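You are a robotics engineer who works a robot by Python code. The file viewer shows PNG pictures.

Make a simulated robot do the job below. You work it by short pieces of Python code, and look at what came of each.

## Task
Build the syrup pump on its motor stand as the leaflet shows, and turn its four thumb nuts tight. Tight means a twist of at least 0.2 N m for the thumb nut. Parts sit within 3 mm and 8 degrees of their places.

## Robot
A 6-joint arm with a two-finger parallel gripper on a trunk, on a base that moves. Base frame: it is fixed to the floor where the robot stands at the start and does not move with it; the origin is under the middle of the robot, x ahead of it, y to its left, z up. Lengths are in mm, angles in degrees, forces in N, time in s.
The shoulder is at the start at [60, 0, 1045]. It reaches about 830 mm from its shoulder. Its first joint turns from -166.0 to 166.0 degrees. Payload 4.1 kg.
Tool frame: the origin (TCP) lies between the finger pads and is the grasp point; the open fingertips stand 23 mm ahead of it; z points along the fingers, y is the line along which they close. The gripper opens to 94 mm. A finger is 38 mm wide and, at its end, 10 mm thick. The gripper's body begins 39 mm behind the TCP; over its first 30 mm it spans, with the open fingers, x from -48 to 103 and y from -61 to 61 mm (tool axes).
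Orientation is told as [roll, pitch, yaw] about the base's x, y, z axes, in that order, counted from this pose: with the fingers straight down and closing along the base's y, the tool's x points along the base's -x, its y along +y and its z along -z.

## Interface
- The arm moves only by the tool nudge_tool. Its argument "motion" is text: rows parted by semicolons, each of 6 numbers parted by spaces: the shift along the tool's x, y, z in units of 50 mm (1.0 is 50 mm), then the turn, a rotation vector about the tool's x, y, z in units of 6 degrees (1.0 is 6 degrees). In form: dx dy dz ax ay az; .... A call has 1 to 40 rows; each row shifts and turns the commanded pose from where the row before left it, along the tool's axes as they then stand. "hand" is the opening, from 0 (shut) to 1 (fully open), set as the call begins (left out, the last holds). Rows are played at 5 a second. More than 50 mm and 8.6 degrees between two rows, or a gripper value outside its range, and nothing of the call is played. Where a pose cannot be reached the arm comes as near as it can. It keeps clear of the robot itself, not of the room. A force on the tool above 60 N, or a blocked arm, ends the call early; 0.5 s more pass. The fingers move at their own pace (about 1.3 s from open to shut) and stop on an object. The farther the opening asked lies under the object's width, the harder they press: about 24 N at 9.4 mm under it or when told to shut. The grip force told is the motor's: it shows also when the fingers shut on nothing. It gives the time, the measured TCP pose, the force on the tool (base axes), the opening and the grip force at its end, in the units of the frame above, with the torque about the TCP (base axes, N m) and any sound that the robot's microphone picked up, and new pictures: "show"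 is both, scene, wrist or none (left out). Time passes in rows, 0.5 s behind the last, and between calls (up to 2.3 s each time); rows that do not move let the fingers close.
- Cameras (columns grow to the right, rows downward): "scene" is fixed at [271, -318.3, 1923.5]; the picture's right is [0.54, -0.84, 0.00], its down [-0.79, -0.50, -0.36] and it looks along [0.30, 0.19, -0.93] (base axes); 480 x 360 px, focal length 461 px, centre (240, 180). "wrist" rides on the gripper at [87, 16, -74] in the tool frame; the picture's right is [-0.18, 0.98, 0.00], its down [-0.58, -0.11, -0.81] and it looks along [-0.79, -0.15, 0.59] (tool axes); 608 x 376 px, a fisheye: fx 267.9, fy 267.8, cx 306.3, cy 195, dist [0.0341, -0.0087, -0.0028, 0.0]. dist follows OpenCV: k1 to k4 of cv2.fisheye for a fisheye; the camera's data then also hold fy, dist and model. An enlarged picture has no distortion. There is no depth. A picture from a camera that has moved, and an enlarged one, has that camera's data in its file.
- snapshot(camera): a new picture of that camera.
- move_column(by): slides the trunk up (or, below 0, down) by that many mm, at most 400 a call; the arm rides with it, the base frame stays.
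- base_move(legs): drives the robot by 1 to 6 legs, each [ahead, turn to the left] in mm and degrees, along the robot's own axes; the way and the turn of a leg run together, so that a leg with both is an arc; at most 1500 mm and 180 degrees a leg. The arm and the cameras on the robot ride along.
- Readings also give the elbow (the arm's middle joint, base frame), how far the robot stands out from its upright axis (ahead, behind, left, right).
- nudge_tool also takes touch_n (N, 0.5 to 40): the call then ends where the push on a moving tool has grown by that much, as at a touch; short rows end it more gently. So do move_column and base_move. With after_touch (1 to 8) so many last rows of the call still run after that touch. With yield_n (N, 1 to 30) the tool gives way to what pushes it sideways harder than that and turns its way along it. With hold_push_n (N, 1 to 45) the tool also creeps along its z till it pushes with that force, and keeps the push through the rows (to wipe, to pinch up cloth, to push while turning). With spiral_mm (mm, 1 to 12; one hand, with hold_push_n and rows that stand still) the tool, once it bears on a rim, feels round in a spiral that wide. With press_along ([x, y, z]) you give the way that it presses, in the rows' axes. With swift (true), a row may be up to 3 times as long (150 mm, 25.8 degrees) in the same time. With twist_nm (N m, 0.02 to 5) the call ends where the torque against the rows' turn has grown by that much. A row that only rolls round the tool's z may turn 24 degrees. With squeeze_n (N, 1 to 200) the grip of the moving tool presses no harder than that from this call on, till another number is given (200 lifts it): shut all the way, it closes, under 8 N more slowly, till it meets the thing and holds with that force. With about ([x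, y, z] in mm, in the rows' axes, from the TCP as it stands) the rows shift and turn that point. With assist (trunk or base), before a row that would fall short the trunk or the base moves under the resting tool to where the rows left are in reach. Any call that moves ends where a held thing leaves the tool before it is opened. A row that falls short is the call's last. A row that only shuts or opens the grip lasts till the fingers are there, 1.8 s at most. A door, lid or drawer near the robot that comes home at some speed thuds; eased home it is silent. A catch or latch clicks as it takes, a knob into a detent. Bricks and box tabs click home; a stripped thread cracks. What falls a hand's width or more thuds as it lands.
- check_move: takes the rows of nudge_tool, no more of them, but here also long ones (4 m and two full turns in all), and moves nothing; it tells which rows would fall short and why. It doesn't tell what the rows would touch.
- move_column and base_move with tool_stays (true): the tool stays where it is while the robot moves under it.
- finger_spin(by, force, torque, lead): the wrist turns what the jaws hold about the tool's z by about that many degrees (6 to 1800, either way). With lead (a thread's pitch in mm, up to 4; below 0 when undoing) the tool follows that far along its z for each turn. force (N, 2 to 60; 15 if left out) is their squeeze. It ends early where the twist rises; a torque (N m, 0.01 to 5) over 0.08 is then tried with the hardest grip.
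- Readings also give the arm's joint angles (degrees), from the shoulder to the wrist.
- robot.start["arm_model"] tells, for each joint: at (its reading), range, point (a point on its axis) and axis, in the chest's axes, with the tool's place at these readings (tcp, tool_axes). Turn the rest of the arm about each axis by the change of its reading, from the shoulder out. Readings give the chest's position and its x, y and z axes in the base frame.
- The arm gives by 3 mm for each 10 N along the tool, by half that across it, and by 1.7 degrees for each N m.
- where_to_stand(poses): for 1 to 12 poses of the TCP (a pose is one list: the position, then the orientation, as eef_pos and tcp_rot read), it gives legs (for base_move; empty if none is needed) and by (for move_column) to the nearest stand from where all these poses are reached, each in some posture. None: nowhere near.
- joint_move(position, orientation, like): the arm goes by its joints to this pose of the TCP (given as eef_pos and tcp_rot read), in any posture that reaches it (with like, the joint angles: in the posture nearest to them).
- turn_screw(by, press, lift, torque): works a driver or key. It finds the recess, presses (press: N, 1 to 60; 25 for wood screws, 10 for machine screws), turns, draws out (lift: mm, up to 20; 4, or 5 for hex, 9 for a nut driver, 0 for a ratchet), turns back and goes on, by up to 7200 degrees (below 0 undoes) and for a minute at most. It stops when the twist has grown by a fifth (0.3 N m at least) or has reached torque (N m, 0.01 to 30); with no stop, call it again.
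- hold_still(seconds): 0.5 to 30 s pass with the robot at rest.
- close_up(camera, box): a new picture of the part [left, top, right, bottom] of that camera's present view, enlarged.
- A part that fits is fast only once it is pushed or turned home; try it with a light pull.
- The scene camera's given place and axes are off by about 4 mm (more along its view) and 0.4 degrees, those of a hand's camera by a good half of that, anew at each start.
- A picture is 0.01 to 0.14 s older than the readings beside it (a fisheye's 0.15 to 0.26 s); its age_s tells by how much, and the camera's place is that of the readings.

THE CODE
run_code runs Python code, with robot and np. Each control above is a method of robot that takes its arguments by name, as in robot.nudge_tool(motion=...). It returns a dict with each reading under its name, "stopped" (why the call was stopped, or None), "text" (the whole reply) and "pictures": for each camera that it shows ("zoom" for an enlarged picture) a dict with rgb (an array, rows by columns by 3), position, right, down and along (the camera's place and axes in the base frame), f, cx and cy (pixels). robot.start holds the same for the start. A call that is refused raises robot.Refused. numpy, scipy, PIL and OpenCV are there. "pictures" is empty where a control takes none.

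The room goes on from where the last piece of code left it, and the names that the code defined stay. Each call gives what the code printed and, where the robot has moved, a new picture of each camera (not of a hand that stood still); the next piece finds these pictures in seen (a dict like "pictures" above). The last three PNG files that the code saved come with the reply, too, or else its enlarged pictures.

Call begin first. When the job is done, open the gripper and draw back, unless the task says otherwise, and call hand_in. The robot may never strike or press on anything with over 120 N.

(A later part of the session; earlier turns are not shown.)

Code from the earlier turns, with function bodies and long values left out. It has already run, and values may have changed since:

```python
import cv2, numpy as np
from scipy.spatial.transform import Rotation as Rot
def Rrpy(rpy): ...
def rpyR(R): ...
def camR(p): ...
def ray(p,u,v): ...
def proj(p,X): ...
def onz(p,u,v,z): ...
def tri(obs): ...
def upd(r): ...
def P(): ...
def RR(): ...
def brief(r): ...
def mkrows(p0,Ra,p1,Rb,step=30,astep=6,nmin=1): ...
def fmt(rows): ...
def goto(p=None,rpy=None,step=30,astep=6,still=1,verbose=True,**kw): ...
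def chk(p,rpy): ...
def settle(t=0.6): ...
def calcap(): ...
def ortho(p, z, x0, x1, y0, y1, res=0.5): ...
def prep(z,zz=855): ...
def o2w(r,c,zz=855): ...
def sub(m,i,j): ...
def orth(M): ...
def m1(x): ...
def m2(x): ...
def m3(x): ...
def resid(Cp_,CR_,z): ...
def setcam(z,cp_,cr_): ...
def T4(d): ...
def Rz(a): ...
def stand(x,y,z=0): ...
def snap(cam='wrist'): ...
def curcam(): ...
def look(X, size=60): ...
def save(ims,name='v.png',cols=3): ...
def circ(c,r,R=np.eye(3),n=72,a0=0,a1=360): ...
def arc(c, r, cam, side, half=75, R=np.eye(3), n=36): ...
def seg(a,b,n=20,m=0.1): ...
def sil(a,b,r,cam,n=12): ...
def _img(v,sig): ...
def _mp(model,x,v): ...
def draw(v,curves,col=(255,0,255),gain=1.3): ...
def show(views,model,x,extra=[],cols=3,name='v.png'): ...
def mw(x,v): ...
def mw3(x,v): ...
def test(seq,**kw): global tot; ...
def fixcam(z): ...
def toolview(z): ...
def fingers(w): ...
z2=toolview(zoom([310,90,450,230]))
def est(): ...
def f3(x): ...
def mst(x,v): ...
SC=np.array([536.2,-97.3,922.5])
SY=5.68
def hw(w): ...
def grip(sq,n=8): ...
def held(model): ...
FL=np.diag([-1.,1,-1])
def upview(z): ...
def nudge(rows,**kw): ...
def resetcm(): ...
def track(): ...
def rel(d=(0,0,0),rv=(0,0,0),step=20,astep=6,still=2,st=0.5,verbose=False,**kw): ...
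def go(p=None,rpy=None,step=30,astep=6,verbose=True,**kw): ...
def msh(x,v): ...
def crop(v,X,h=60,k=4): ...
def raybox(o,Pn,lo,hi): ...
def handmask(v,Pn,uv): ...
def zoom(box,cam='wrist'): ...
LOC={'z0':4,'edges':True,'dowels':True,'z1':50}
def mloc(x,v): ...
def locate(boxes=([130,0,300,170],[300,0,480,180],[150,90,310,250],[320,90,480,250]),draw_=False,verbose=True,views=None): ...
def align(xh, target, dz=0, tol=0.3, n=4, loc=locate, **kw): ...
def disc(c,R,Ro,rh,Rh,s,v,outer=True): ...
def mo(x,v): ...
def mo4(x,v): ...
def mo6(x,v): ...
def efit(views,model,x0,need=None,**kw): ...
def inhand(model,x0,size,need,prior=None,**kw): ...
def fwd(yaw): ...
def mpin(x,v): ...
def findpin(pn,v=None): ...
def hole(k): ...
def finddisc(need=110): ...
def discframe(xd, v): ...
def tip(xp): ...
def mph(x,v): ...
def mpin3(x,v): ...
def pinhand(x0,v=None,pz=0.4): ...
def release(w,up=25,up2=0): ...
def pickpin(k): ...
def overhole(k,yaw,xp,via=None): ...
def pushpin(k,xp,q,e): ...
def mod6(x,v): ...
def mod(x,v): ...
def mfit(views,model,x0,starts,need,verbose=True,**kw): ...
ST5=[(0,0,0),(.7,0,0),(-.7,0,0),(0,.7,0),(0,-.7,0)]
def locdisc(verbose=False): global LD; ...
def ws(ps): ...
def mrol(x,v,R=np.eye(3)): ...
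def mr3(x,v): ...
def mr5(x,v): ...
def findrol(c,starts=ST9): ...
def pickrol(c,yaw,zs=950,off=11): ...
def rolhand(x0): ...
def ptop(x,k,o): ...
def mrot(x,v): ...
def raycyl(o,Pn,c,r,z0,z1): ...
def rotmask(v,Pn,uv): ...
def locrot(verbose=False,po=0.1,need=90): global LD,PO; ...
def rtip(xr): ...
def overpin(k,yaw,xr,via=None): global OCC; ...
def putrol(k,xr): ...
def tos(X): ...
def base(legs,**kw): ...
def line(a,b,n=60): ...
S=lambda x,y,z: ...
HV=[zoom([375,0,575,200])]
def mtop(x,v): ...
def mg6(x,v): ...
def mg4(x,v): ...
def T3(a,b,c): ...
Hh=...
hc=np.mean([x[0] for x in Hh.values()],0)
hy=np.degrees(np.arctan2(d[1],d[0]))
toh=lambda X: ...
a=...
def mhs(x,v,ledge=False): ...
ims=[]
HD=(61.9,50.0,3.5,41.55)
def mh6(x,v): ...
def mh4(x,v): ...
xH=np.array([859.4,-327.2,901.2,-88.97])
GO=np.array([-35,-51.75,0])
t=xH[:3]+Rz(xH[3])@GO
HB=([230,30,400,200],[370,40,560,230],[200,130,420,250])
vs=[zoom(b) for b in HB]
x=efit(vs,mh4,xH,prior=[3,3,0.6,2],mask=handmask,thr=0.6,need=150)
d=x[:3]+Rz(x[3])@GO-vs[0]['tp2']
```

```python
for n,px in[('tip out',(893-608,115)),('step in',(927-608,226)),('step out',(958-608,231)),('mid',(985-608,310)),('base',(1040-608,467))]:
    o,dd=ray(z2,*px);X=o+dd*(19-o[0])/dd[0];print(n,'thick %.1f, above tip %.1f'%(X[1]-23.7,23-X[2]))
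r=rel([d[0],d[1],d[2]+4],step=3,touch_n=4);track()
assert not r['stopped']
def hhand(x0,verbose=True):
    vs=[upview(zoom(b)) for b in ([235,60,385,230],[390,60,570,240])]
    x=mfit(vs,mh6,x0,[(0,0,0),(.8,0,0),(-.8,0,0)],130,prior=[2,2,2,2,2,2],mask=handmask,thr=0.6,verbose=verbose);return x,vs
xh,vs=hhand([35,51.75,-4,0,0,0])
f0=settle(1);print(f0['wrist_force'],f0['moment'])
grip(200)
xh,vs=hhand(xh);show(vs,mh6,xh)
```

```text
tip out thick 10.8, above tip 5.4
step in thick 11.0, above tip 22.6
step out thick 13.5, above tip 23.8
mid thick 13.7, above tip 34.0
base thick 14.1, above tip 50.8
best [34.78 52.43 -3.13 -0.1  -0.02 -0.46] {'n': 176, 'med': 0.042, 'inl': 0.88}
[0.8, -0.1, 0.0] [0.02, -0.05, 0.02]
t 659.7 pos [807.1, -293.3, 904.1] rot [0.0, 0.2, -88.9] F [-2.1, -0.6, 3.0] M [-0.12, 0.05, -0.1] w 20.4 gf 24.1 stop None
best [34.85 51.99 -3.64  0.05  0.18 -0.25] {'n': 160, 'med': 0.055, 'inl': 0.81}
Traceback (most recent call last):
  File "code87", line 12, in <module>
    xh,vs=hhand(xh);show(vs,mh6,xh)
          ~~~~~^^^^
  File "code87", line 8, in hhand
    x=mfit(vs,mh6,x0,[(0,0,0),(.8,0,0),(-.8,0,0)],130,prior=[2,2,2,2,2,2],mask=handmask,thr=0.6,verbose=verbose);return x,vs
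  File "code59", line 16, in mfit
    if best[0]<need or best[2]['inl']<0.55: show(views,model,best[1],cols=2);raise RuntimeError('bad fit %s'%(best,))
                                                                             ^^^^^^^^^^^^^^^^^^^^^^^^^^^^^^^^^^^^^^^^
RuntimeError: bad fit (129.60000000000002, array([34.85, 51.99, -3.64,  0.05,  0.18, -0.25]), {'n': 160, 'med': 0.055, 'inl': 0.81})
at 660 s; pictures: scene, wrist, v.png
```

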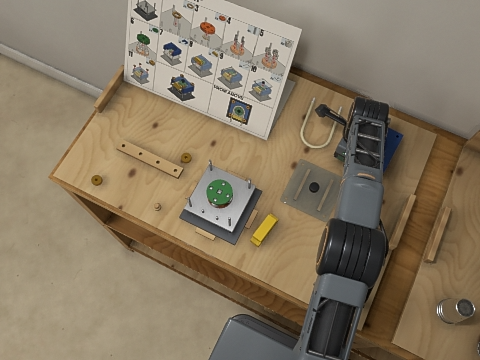

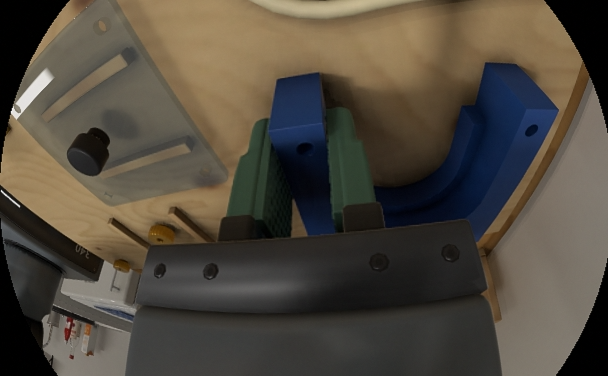

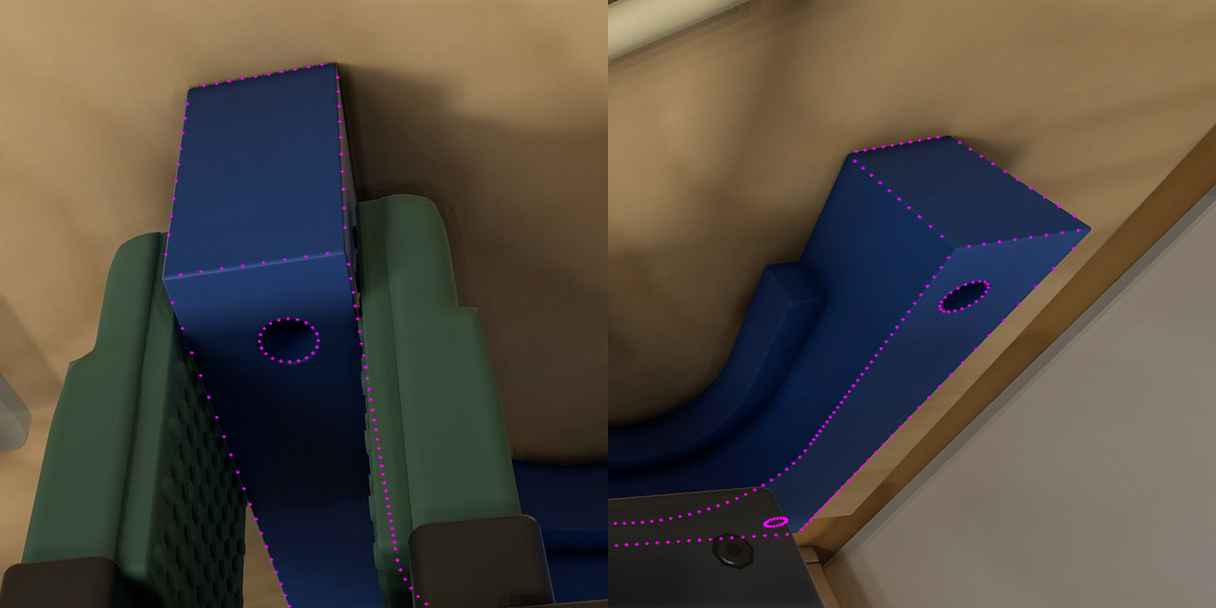

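```python
def hhand(x0,verbose=True):
    vs=[upview(zoom(b)) for b in ([235,60,385,230],[390,60,570,240])]
    x=mfit(vs,mh6,x0,[(0,0,0),(.8,0,0),(0,0,-1.5,0,-1.5,1)],85,prior=[2,2,2,2,2,2],mask=handmask,thr=0.6,verbose=verbose);return x,vs
rel([0,0,12],step=1.5);brief(settle(1))
xh,vs=hhand([34.85,52,-3.6,0,0.1,-0.2])
brief(settle(3));xh2,vs=hhand(xh)
show(vs,mh6,xh2)
```

```text
t 663.3 pos [807.5, -293.1, 916.7] rot [-0.3, 0.0, -88.8] F [0.0, 0.5, -2.1] M [0.09, 0.1, 0.01] w 20.4 gf 24.0 stop None
best [34.87 51.97 -3.57  0.12  0.27 -0.35] {'n': 160, 'med': 0.052, 'inl': 0.85}
t 666.3 pos [807.5, -293.1, 916.6] rot [-0.3, 0.0, -88.8] F [0.0, -0.2, -2.4] M [0.14, 0.13, 0.03] w 20.4 gf 24.0 stop None
best [34.87 51.96 -3.59  0.13  0.28 -0.34] {'n': 158, 'med': 0.059, 'inl': 0.86}
at 666 s; pictures: scene, wrist, v.png
```

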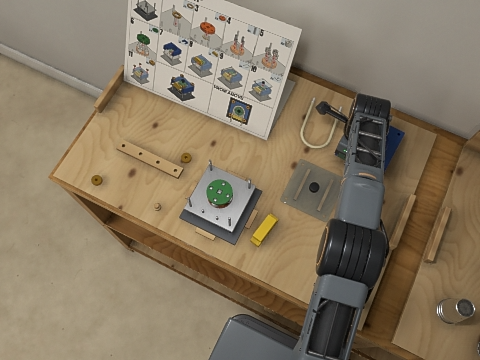

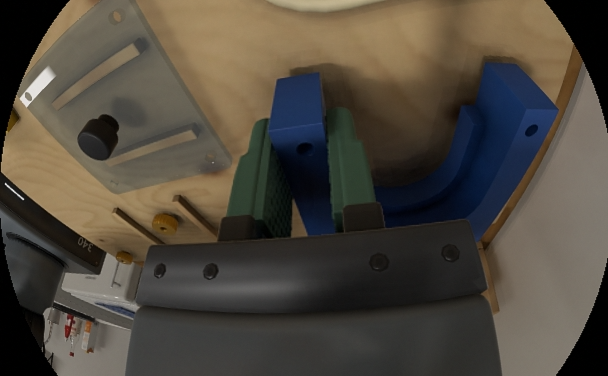

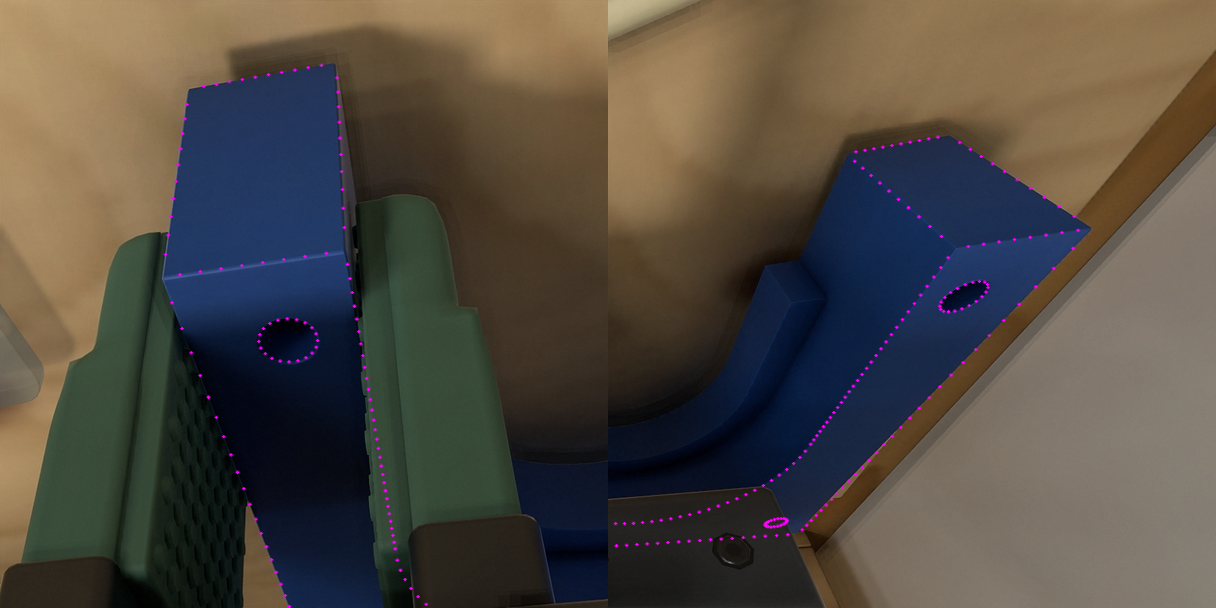

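```python
go([800,-293,960],step=8,verbose=False);go([780,-293,1045],step=12,verbose=False)
go([620,-280,1045],step=15,verbose=False)
go([560,-220,1045],[0,0,SY],step=15,astep=4,verbose=False)
t=SC-Rz(SY)@xh2[:3]
go([t[0],t[1],1045],[0,0,SY],step=12);go([t[0],t[1],1030],step=5)
xh,vs=hhand(xh2)
w=snap()
LB=([200,0,380,150],[360,20,540,190],[130,40,290,200])
p,R=locate(boxes=LB,draw_=True);print(p,rpyR(R))
```

```text
t 682.8 pos [507.6, -151.7, 1045.9] rot [-0.1, 0.0, 5.3] F [0.0, -0.9, -2.7] M [-0.13, 0.11, -0.02] w 20.4 gf 24.2 stop None
t 684.6 pos [507.6, -151.5, 1030.7] rot [-0.1, 0.0, 5.3] F [-0.2, 0.4, -3.1] M [-0.12, 0.08, 0.0] w 20.4 gf 23.8 stop None
best [34.75 51.9  -3.36  0.03  0.17 -0.5 ] {'n': 158, 'med': 0.044, 'inl': 0.85}
fit [ 0.68 -0.07 -0.31  0.   -0.01 -0.05] n 186 med 0.039 inl 0.80
[ 506.91 -151.32 1031.01] [-0.07  0.02  5.46]
at 685 s; pictures: scene, wrist, v.png
```

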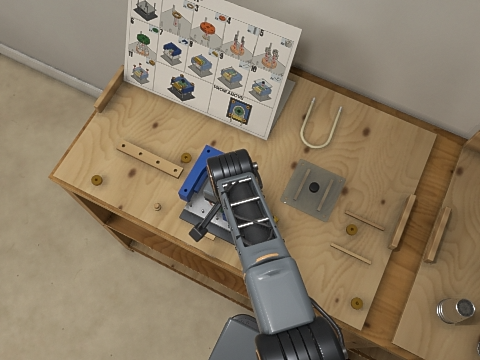

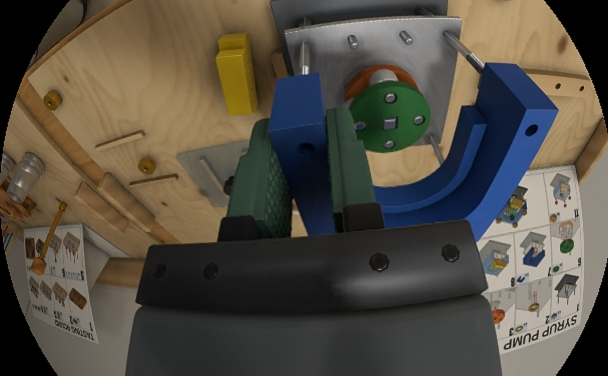

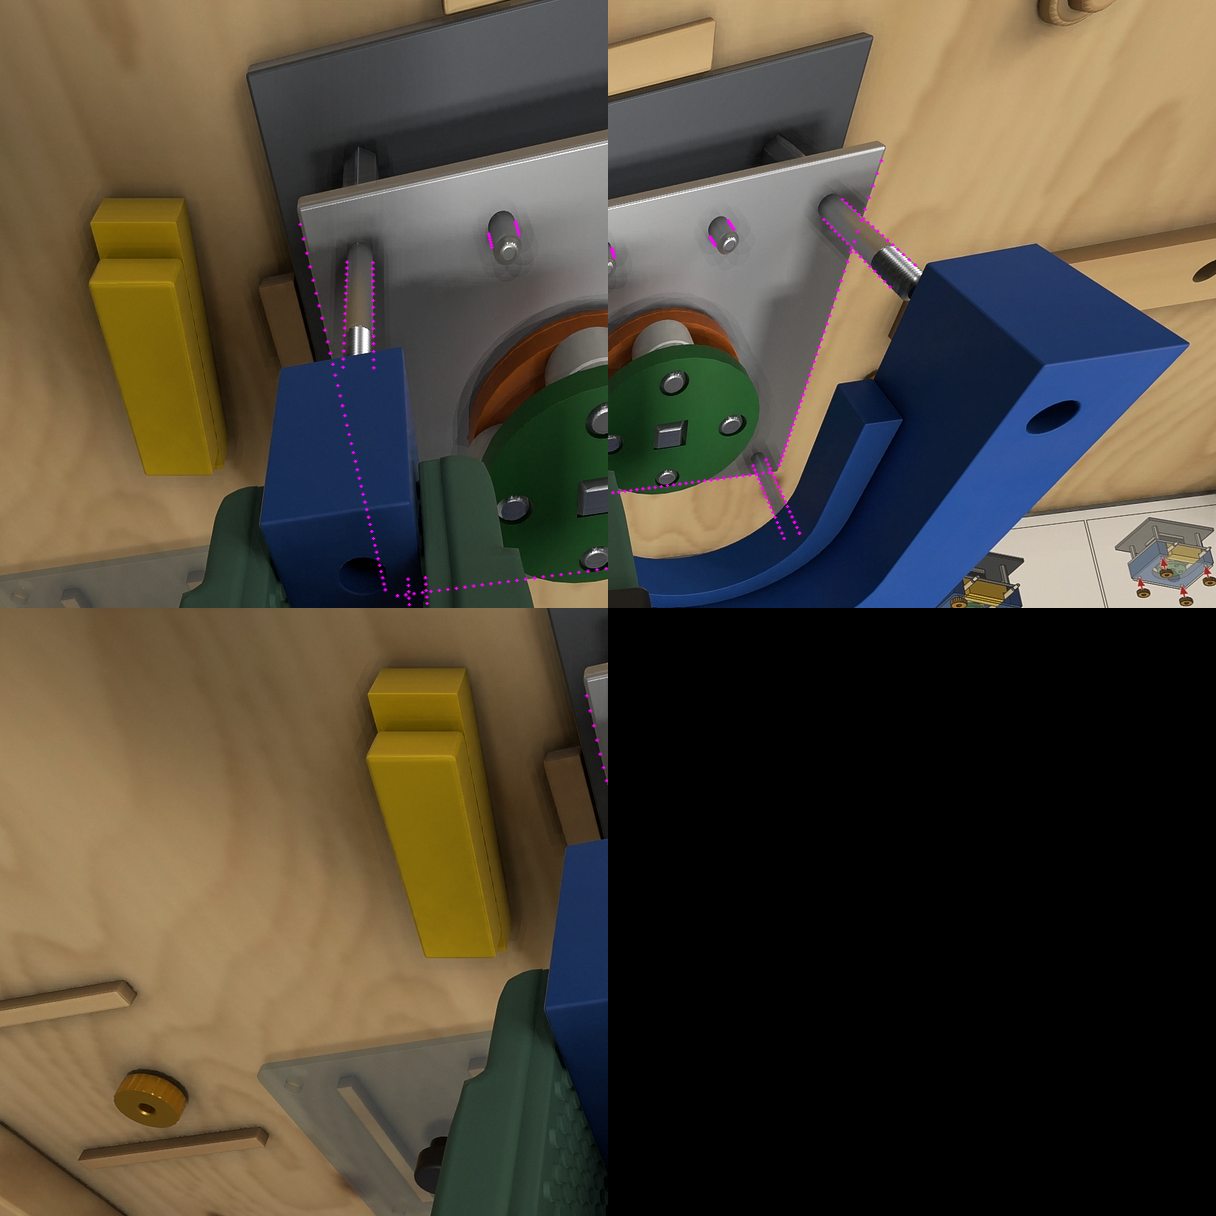

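```python
def holes_err(xh,p,R):
    Rh=Rot.from_euler('xyz',[xh[4],xh[5],xh[3]],degrees=True).as_matrix()
    return np.array([tos(p+R@FL@(xh[:3]+Rh@[i*50,j*50,-39]))-[i*50,j*50,0] for i,j in[(-1,-1),(-1,1),(1,-1),(1,1)]])
xh=np.array([34.8,51.93,-3.45,0.08,0.2,-0.42])
hb=xh[:3]+Rot.from_euler('xyz',[xh[4],xh[5],xh[3]],degrees=True).as_matrix()@[0,0,-39]
q,e=align(hb,SC,dz=-7,tol=0.3,boxes=LB[:2])
p,R=locate(boxes=LB[:2]);E=holes_err(xh,p,R);print(E)
if np.linalg.norm(E[:,:2],axis=1).max()<0.8:
    r=rel([e[0]*.5,e[1]*.5,-12],step=0.8,touch_n=3.5,still=0,verbose=True);brief(settle(1))
    p,R=locate(boxes=LB[:2]);xh2,vs=hhand(xh);print(holes_err(xh2,p,R))
    save([zoom(b) for b in LB[:2]])
```

```text
held at [536.87 -96.21 988.47] err [-0.67 -1.09] rpy [-0.07  0.02  5.46]
held at [536.38 -97.58 981.69] err [-0.18  0.28] rpy [-0.06 -0.01  5.44]
held at [536.39 -97.59 981.67] err [-0.19  0.29] rpy [-0.06 -0.    5.44]
held at [535.8  -96.66 980.8 ] err [ 0.4  -0.64] rpy [-0.07  0.01  5.44]
held at [536.29 -97.45 980.98] err [-0.09  0.15] rpy [-0.06  0.02  5.46]
fit [ 0.62 -0.63  0.7   0.   -0.02 -0.01] n 166 med 0.040 inl 0.81
[[ -0.06  -0.03 980.51]
 [  0.19  -0.03 980.76]
 [ -0.06  -0.29 981.21]
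 [  0.19  -0.29 981.45]]
t 693.0 pos [505.8, -151.5, 1010.6] rot [-0.1, 0.0, 5.3] F [-0.9, 1.1, -2.1] M [-0.11, 0.12, 0.02] w 20.4 gf 24.2 stop None
t 694.5 pos [505.7, -151.6, 1010.7] rot [-0.1, 0.0, 5.3] F [-0.2, -0.6, -1.8] M [-0.12, 0.1, -0.01] w 20.4 gf 24.1 stop None
fit [-0.23  0.34 -0.03 -0.01  0.   -0.07] n 129 med 0.077 inl 0.64
best [34.75 51.9  -3.36  0.02  0.15 -0.5 ] {'n': 159, 'med': 0.042, 'inl': 0.84}
[[ -0.3    0.22 968.34]
 [  0.07   0.22 968.43]
 [ -0.3   -0.14 969.19]
 [  0.06  -0.14 969.28]]
at 695 s; pictures: scene, wrist, v.png
```

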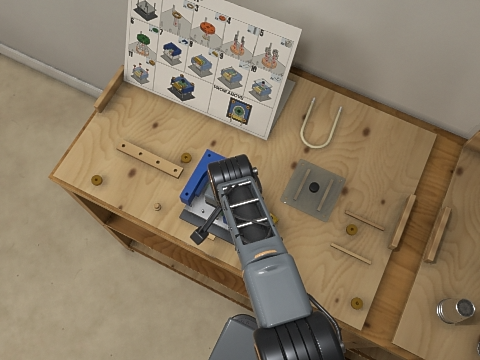

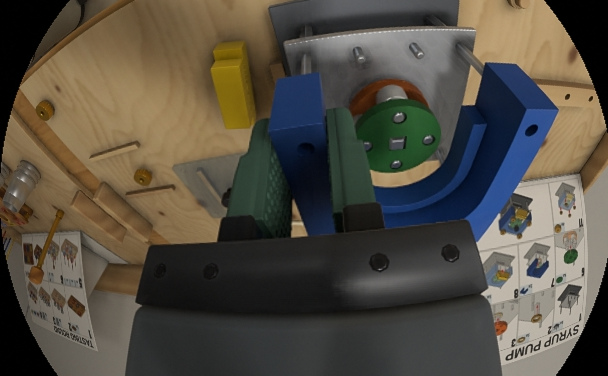

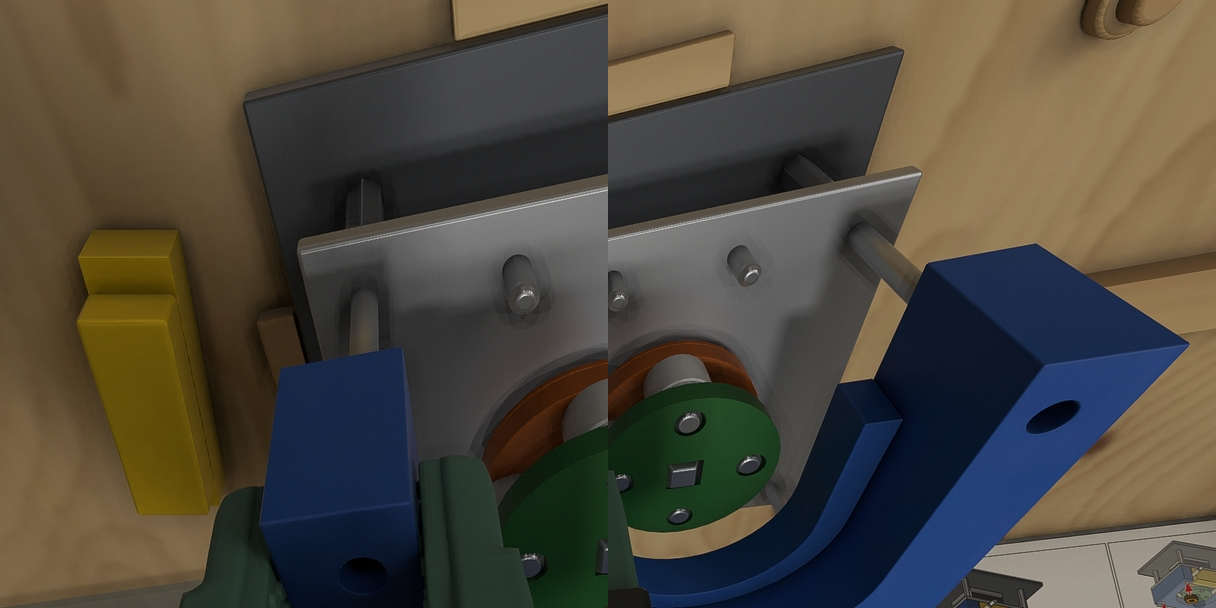

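```python
r=rel([0,0,-38],step=2,touch_n=5,still=0,verbose=True);brief(settle(1))
if not r['stopped']:
    r=rel([0,0,-12],step=1,touch_n=6,still=0,verbose=True);brief(settle(1))
print(est()[0],'bottom',est()[0][2]-42.4)
xh2,vs=hhand(xh);save(vs+[zoom([300,100,440,240])])
```

```text
t 698.7 pos [505.7, -153.4, 974.5] rot [-0.1, 0.0, 5.4] F [0.6, 0.3, -2.4] M [-0.14, 0.09, 0.0] w 20.4 gf 24.1 stop None
t 700.2 pos [505.7, -153.4, 974.7] rot [-0.1, 0.0, 5.3] F [0.7, 0.3, -2.3] M [-0.07, 0.09, -0.01] w 20.4 gf 24.3 stop None
t 703.0 pos [505.5, -152.8, 965.9] rot [0.0, 0.0, 5.4] F [0.2, 0.3, -1.9] M [-0.14, 0.12, 0.03] w 20.4 gf 24.0 stop stopped in row 11: the force on the tool changed by as much as was asked; the commanded pose now lies on the row's line, as far along as the tool got
t 704.5 pos [505.5, -152.8, 966.0] rot [-0.1, 0.0, 5.4] F [0.6, 0.1, -2.0] M [-0.14, 0.08, 0.02] w 20.4 gf 24.3 stop None
[ 505.75 -152.54  965.5 ] bottom 923.096933888797
best [34.71 51.92 -3.42 -0.07 -0.3  -0.09] {'n': 160, 'med': 0.074, 'inl': 0.63}
at 704 s; pictures: scene, wrist, v.png
```

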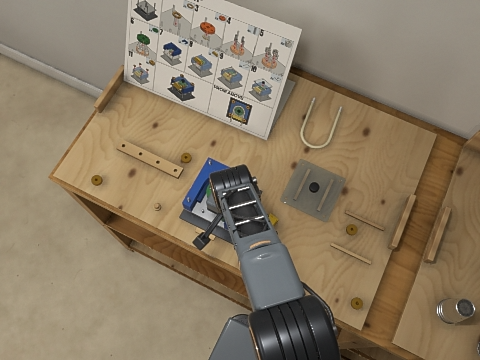

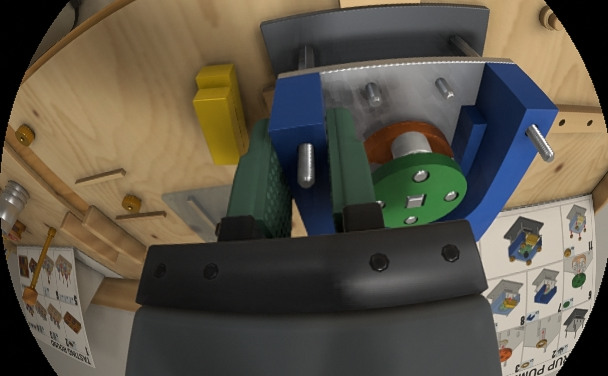

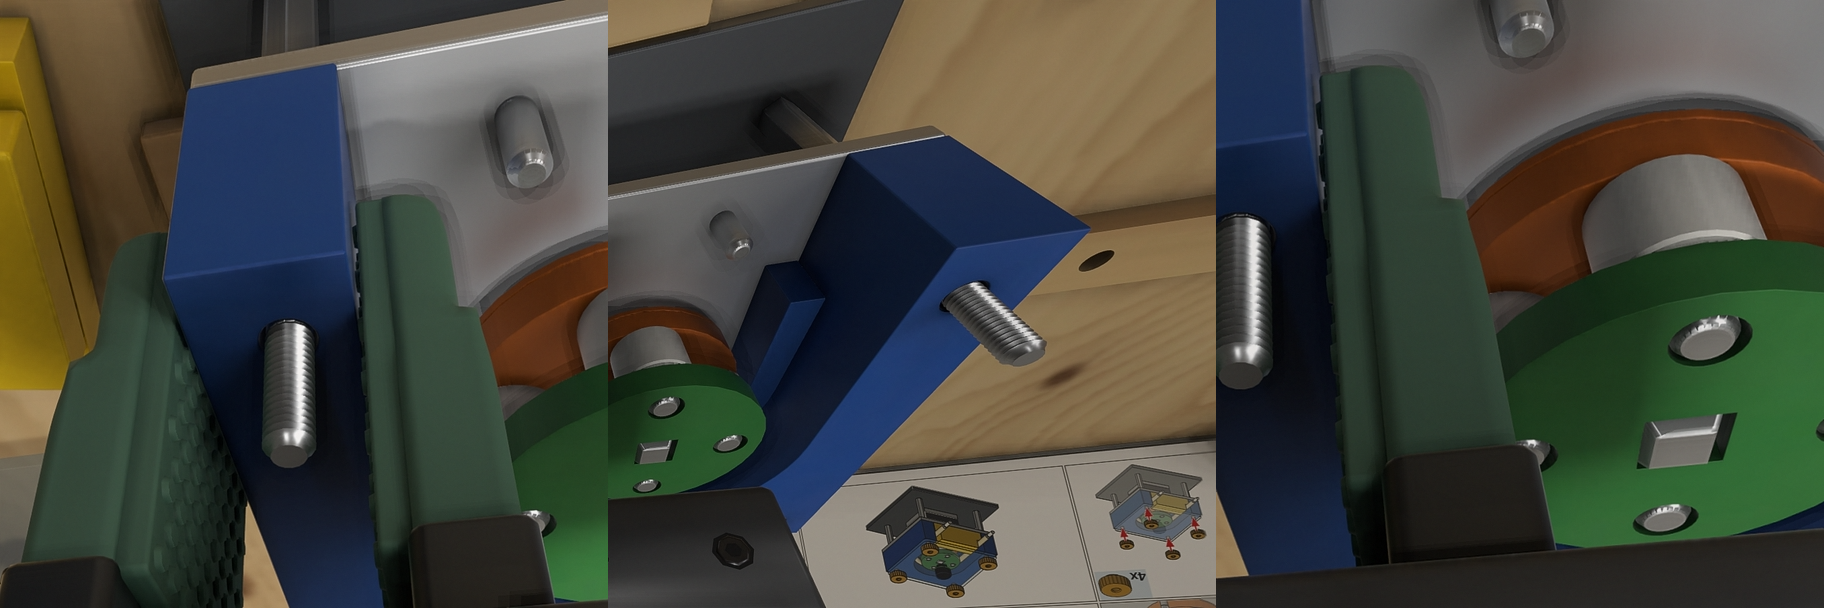

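```python
release(25.5,up=45);go([*P()[:2],1040],verbose=False)
go([530,-97,1040],[0,0,SY],hand=1,verbose=False);a=zoom([200,0,410,170])
yc=np.array([535,-218,885.])
go([535,-225,1030],[0,0,SY],verbose=False);YV=[look(yc,125)]
go([535,-255,1030],[0,0,SY+90],astep=8,verbose=False);go([535,-255,985],[0,0,SY+90]);YV.append(look(yc,125))
save([a]+YV)
```

```text
t 719.0 pos [535.0, -254.9, 984.4] rot [0.2, -0.1, 95.9] F [-0.2, -0.6, 0.2] M [-0.01, 0.01, 0.01] w 94.0 gf 0.0 stop None
at 719 s; pictures: scene, wrist, v.png
```

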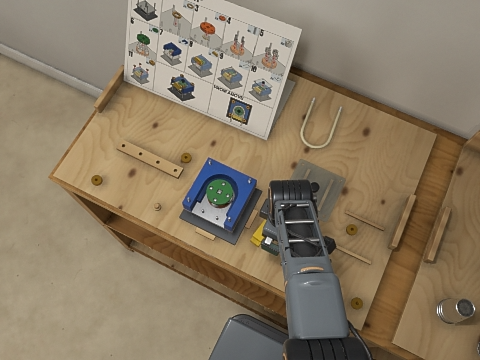

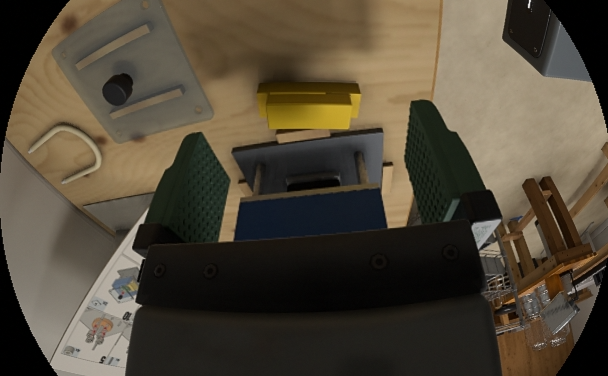

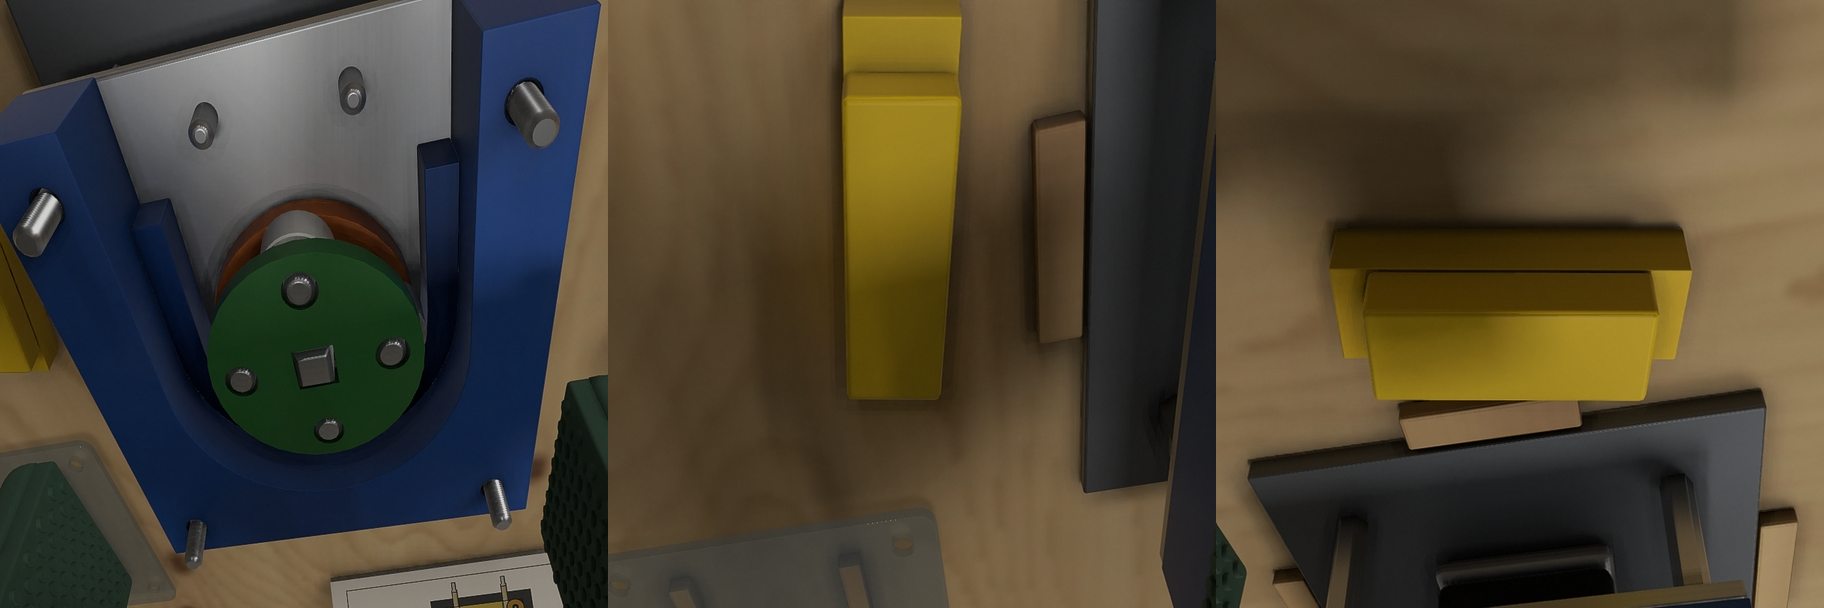

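```python
def TY(a,b): return tri([(YV[0],a[0]-608,a[1]),(YV[1],b[0]-1216,b[1])])
for n,a,b in[('top near right',(845,97),(1659,315)),('top near left',(961,97),(1647,400)),('top far right',(848,399),(1365,315)),('top far left',(940,400),(1376,400)),('low near right',(843,16),(1692,270)),('low near left',(961,15),(1676,359))]:
    X,e=TY(a,b);print(n,X,tos(X),e)
print(onz(YV[1],1330-1216,270,879),onz(YV[1],1692-1216,270,879))
```

```text
top near right [ 503.43 -227.79  894.86] [ -45.53 -126.6   894.86] [0.29, 0.29]
top near left [ 504.99 -205.16  895.13] [ -41.73 -104.24  895.13] [0.53, 0.53]
top far right [ 565.27 -233.49  895.95] [  15.45 -138.39  895.95] [0.45, 0.45]
top far left [ 567.76 -210.16  895.07] [  20.23 -115.43  895.07] [0.61, 0.61]
low near right [ 494.58 -227.62  879.22] [ -54.32 -125.56  879.22] [0.35, 0.35]
low near left [ 496.27 -204.2   879.59] [ -50.31 -102.42  879.59] [0.33, 0.33]
[ 574.18 -234.23  879.  ] [ 494.25 -227.69  879.  ]
at 719 s; pictures: none, as the robot has not moved
```

```python
def myb(x,v):
    R=Rot.from_euler('xyz',[x[4],x[5],x[3]],degrees=True).as_matrix();c=np.array(x[:3]);a,b,a2,b2,h1,H=x[6:12] if len(x)>6 else YD
    W=lambda *p:c+R@np.array(p,float);cl=R.T@(v['position']-c);cs=[]
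    sx=1 if cl[0]>0 else -1;sy=1 if cl[1]>0 else -1
    cs.append(seg(W(-sx*a2,-b2,0),W(-sx*a2,b2,0),10,0.12))
    cs.append(seg(W(-a2,-sy*b2,0),W(a2,-sy*b2,0),24,0.05))
    if abs(cl[0])>a+5:
        cs+=[seg(W(sx*a,-b,-H),W(sx*a,b,-H),10,0.1),seg(W(sx*a,-b,-h1),W(sx*a,b,-h1),10,0.1)]
        for j in(1,-1): cs+=[seg(W(sx*a,j*b,-H),W(sx*a,j*b,-h1),8,0.1),seg(W(sx*a,j*b,-h1),W(sx*a2,j*b,-h1),5,0.15)]
    if abs(cl[1])>b+25:
        cs+=[seg(W(-a,sy*b,-H),W(a,sy*b,-H),24,0.05)]
        for i in(1,-1): cs+=[seg(W(i*a,sy*b,-H),W(i*a,sy*b,-h1),8,0.1),seg(W(i*a,-b,-h1),W(i*a,b,-h1),8,0.1),seg(W(i*a2,-b2,-.3),W(i*a2,b2,-.3),8,0.15)]
    return cs
f=lambda x,v:myb(np.r_[x[0],x[1],862+x[8],x[2],0,0,x[3:]],v)
x=efit(YV,f,[535.3,-219,-4.6,40,12,31.5,11.5,16.5,33.7],mask=handmask,thr=0.8,search=(1.5,1,0.5,0.3))
YD=tuple(x[3:]);xY=np.array([x[0],x[1],862+x[8],x[2]])
ims=[draw(v,f(x,v)) for v in YV]
LOC.update(z0=42,z1=51,edges=False)
def mstuds(x,v):
    dR=Rot.from_rotvec(x[3:6],degrees=True).as_matrix();o=v['tp2']
    W=lambda a,b,z=0:o+dR@(stand(a,b,z)-o)+x[:3];cs=[]
    for i in(1,-1):
        for j in(1,-1): cs+=sil(W(i*50,j*50,42),W(i*50,j*50,53),2.95,v,12)
    for j in(1,-1): cs+=sil(W(-50,j*18,2),W(-50,j*18,9),3,v,8)
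    return cs
def mboth(x,v):
    c=stand(x[6],x[7],39.5)+x[:3]
    return mstuds(x,v)+mhs(np.r_[c,SY+x[8],0,0,HD],v)[:8]
xb=efit([a],mboth,np.zeros(9),prior=[.5,.5,.5,.04,.04,.04,1,1,1],mask=handmask,search=(1.2,.6,.3),thr=0.8)
save(ims+[draw(a,mboth(xb,a))])
```

```text
fit [ 535.45 -219.05   -4.7    39.98   11.81   31.58   11.9    13.53   31.93] n 166 med 0.042 inl 0.84
Traceback (most recent call last):
  File "code19", line 28, in efit
    Pn,Tn=_mp(model,x,v);uv=proj(v,Pn);t=proj(v,Pn+0.05*Tn)-uv;t/=np.linalg.norm(t,axis=1)[:,None];nn=np.c_[-t[:,1],t[:,0]]
          ~~~^^^^^^^^^^^
  File "code19", line 22, in _mp
    cs=model(x,v);Pn=np.vstack([c[0] for c in cs]);Tn=np.vstack([c[1] for c in cs]);return Pn,Tn
  File "code94", line 29, in mboth
    return mstuds(x,v)+mhs(np.r_[c,SY+x[8],0,0,HD],v)[:8]
           ~~~~~~^^^^^
  File "code94", line 21, in mstuds
    dR=Rot.from_rotvec(x[3:6],degrees=True).as_matrix();o=v['tp2']
                                                          ~^^^^^^^
TypeError: tuple indices must be integers or slices, not str
at 719 s; pictures: none, as the robot has not moved
```

```python
SV=[]
go([535,-255,1040],verbose=False)
for yaw in(SY+90,SY):
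    go([*(SC-12*fwd(yaw))[:2],1040],[0,0,yaw],astep=8,verbose=False);SV.append(zoom([195,0,415,180]))
HB_=[]
for v in SV:
    xb=efit([v],mboth,np.zeros(9),prior=[.5,.5,.5,.04,.04,.04,1,1,1],mask=handmask,search=(1.2,.6,.3),thr=0.8);HB_.append(xb);ims.append(draw(v,mboth(xb,v)))
save(ims,cols=2)
```

```text
fit [ 0.06 -0.16  0.18 -0.    0.02  0.03 -0.26 -0.19 -0.24] n 334 med 0.040 inl 0.86
fit [ 0.59  0.55 -0.53  0.01 -0.01 -0.   -0.11 -0.12 -0.26] n 334 med 0.049 inl 0.78
at 726 s; pictures: scene, wrist, v.png
```

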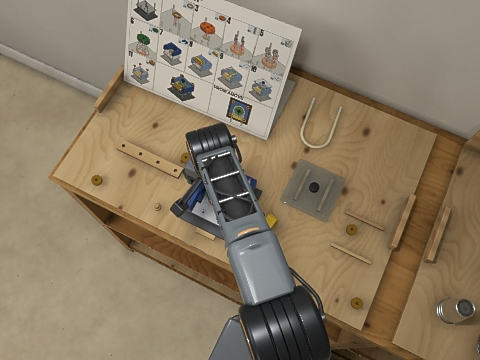

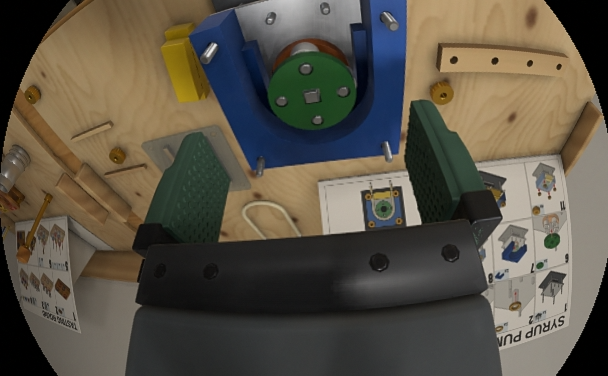

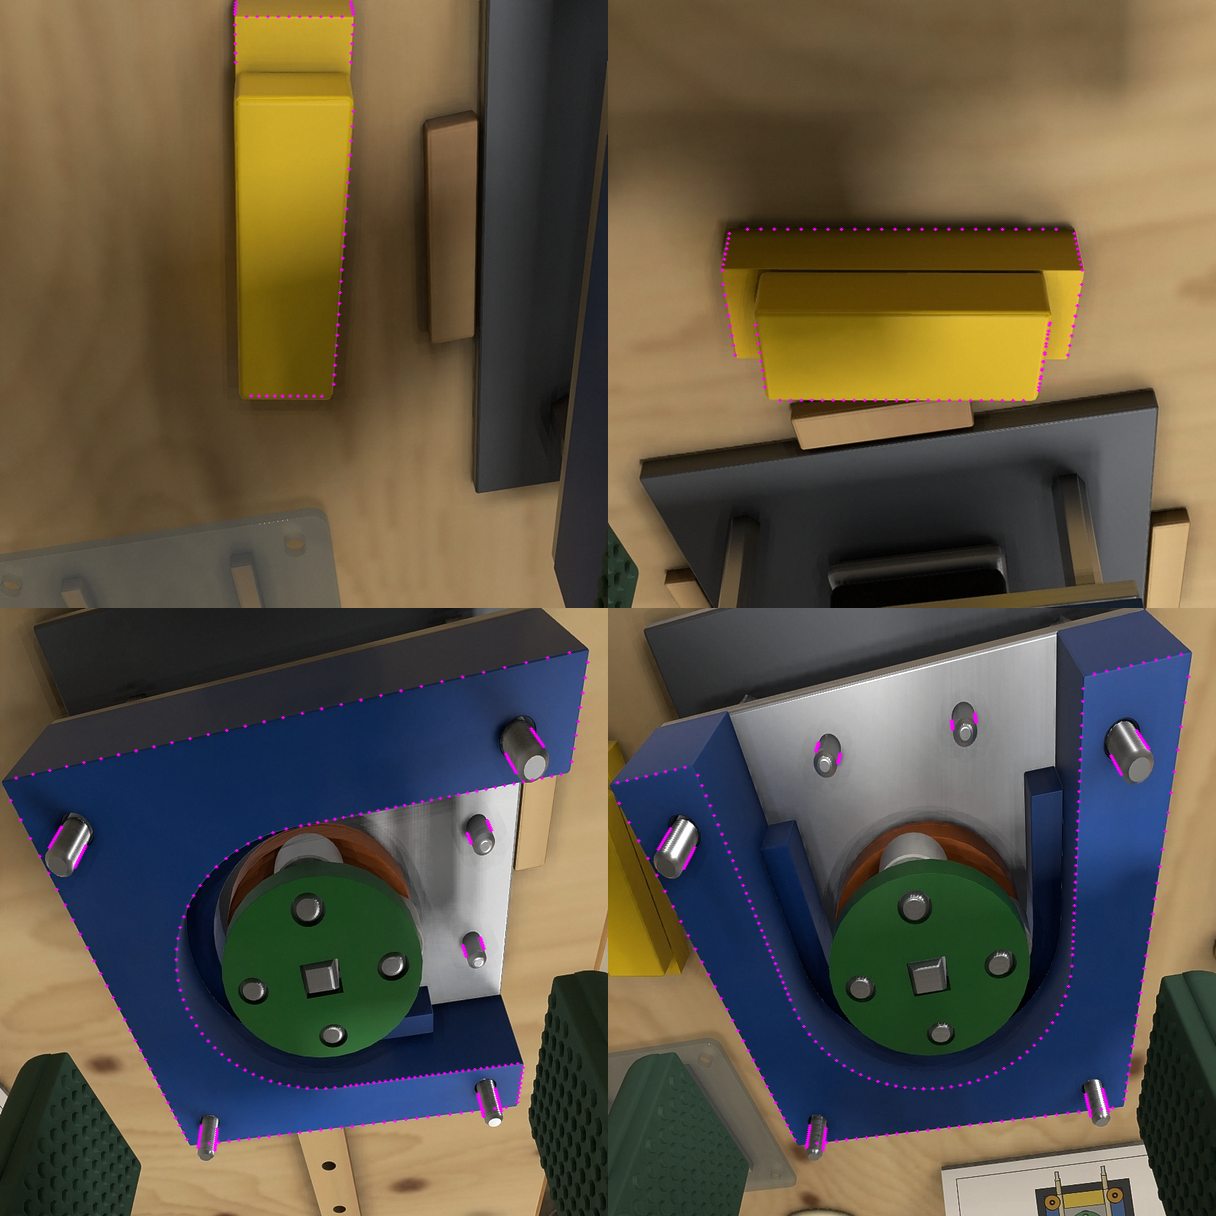

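```python
HS=np.array([-0.2,-0.15,-0.25])
YD=(39.98,11.85,31.58,11.75,15.0,33.0)
def my4(x,v): return myb(np.r_[x[:4],0,0,YD],v)
xY=np.array([535.45,-219.05,895,-4.7]);yaw=xY[3]+90;t=xY[:3]-9*fwd(yaw)
go([t[0],t[1]-15,1040],[0,0,yaw],astep=8,hand=hw(76),verbose=False)
go([t[0],t[1]-15,935],[0,0,yaw],step=15,touch_n=4)
v=look(xY[:3]-[0,0,15],110)
f=lambda x,v:myb(np.r_[x[0],x[1],x[2],x[3],0,0,39.98,11.85,31.58,x[4],x[5],x[6]],v)
x=efit([v],f,[*xY,11.75,15,33],prior=[3,3,1.5,2,.3,2,2],mask=handmask,thr=0.8,need=60);print(x[2]-x[6])
show([v],f,x)
```

```text
t 734.2 pos [533.9, -243.2, 934.9] rot [-0.2, 0.1, 85.2] F [-0.2, 0.0, 0.0] M [-0.03, 0.0, -0.03] w 75.0 gf 0.0 stop None
fit [ 535.39 -219.94  894.14   -4.95   12.09   14.63   31.34] n 106 med 0.039 inl 0.95
862.8035758603334
at 734 s; pictures: scene, wrist, v.png
```

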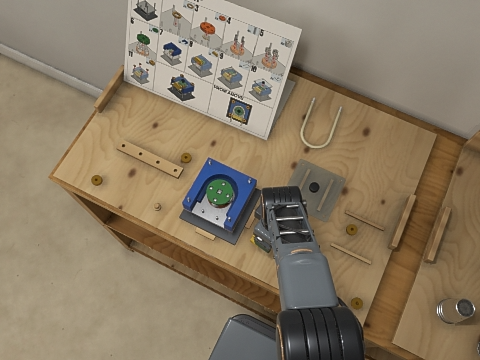

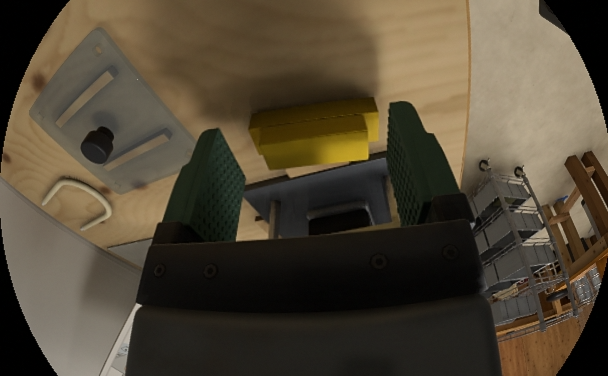

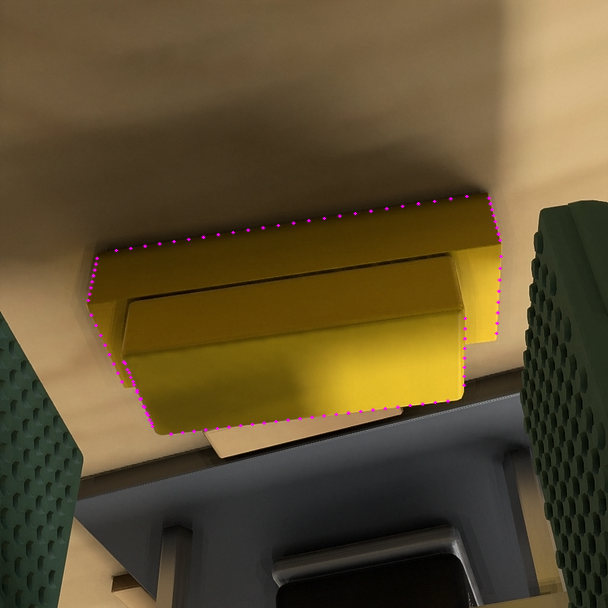

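```python
YD=(39.98,11.85,31.58,11.95,14.7,31.8)
d=x[:3]-9*fwd(yaw)-v['tp2'];print(d)
r=rel([d[0],d[1],0],step=4,touch_n=3);assert not r['stopped']
r=rel([0,0,d[2]+15],step=3,touch_n=3);assert not r['stopped'];track()
v=upview(look(xY[:3]-[0,0,15],100));xh=efit([v],my4,[9,0,-15,-90],prior=[3,3,1.5,2],mask=handmask,thr=0.8,need=40)
r=grip(18);assert 60<r['gripper_width']<65
z0=P()[2]
rel([0,-4,15],step=4);go([525,-300,935],step=15,verbose=False)
go([520,-385,935],[0,0,SY+90],step=15,verbose=False);go([520,-385,z0+6],step=8)
r=rel([0,0,-10],step=0.8,touch_n=2.5,still=0)
assert r['stopped'] and abs(P()[2]-z0)<2.5
yb=est()[0]+RR()@FL@np.array([xh[0],0,0]);release(74,up=30)
go([yb[0],yb[1],950],[0,0,SY],astep=8,hand=hw(36))
v=look([yb[0],yb[1],880],105);x=mfit([v],my4,[yb[0],yb[1],893.8,SY],ST5,40,prior=[3,3,1,2],mask=handmask,thr=0.8);show([v],my4,x)
```

```text
[  1.08  13.86 -41.37]
fit [  9.34   0.58 -15.48 -90.45] n 94 med 0.042 inl 0.81
t 741.4 pos [535.4, -229.8, 910.3] rot [-0.1, 0.2, 85.3] F [-0.4, 0.0, 0.0] M [0.02, 0.02, 0.02] w 62.7 gf 16.5 stop None
t 749.0 pos [520.4, -385.7, 916.6] rot [-0.1, -0.4, 95.6] F [-0.4, 1.1, -0.8] M [0.02, 0.01, -0.01] w 62.7 gf 16.4 stop None
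t 751.6 pos [519.9, -387.0, 909.4] rot [-0.1, -0.3, 95.7] F [0.1, 0.8, 1.4] M [-0.03, 0.01, 0.02] w 62.7 gf 16.1 stop stopped in row 10: the force on the tool changed by as much as was asked; the commanded pose now lies on the row's line, as far along as the tool got
t 759.9 pos [520.3, -378.2, 949.4] rot [-0.1, -0.1, 5.8] F [0.0, -0.8, 0.2] M [0.0, -0.01, 0.02] w 36.1 gf 0.1 stop None
best [ 518.45 -375.45  894.98    5.69] {'n': 80, 'med': 0.041, 'inl': 0.85}
at 760 s; pictures: scene, wrist, v.png
```

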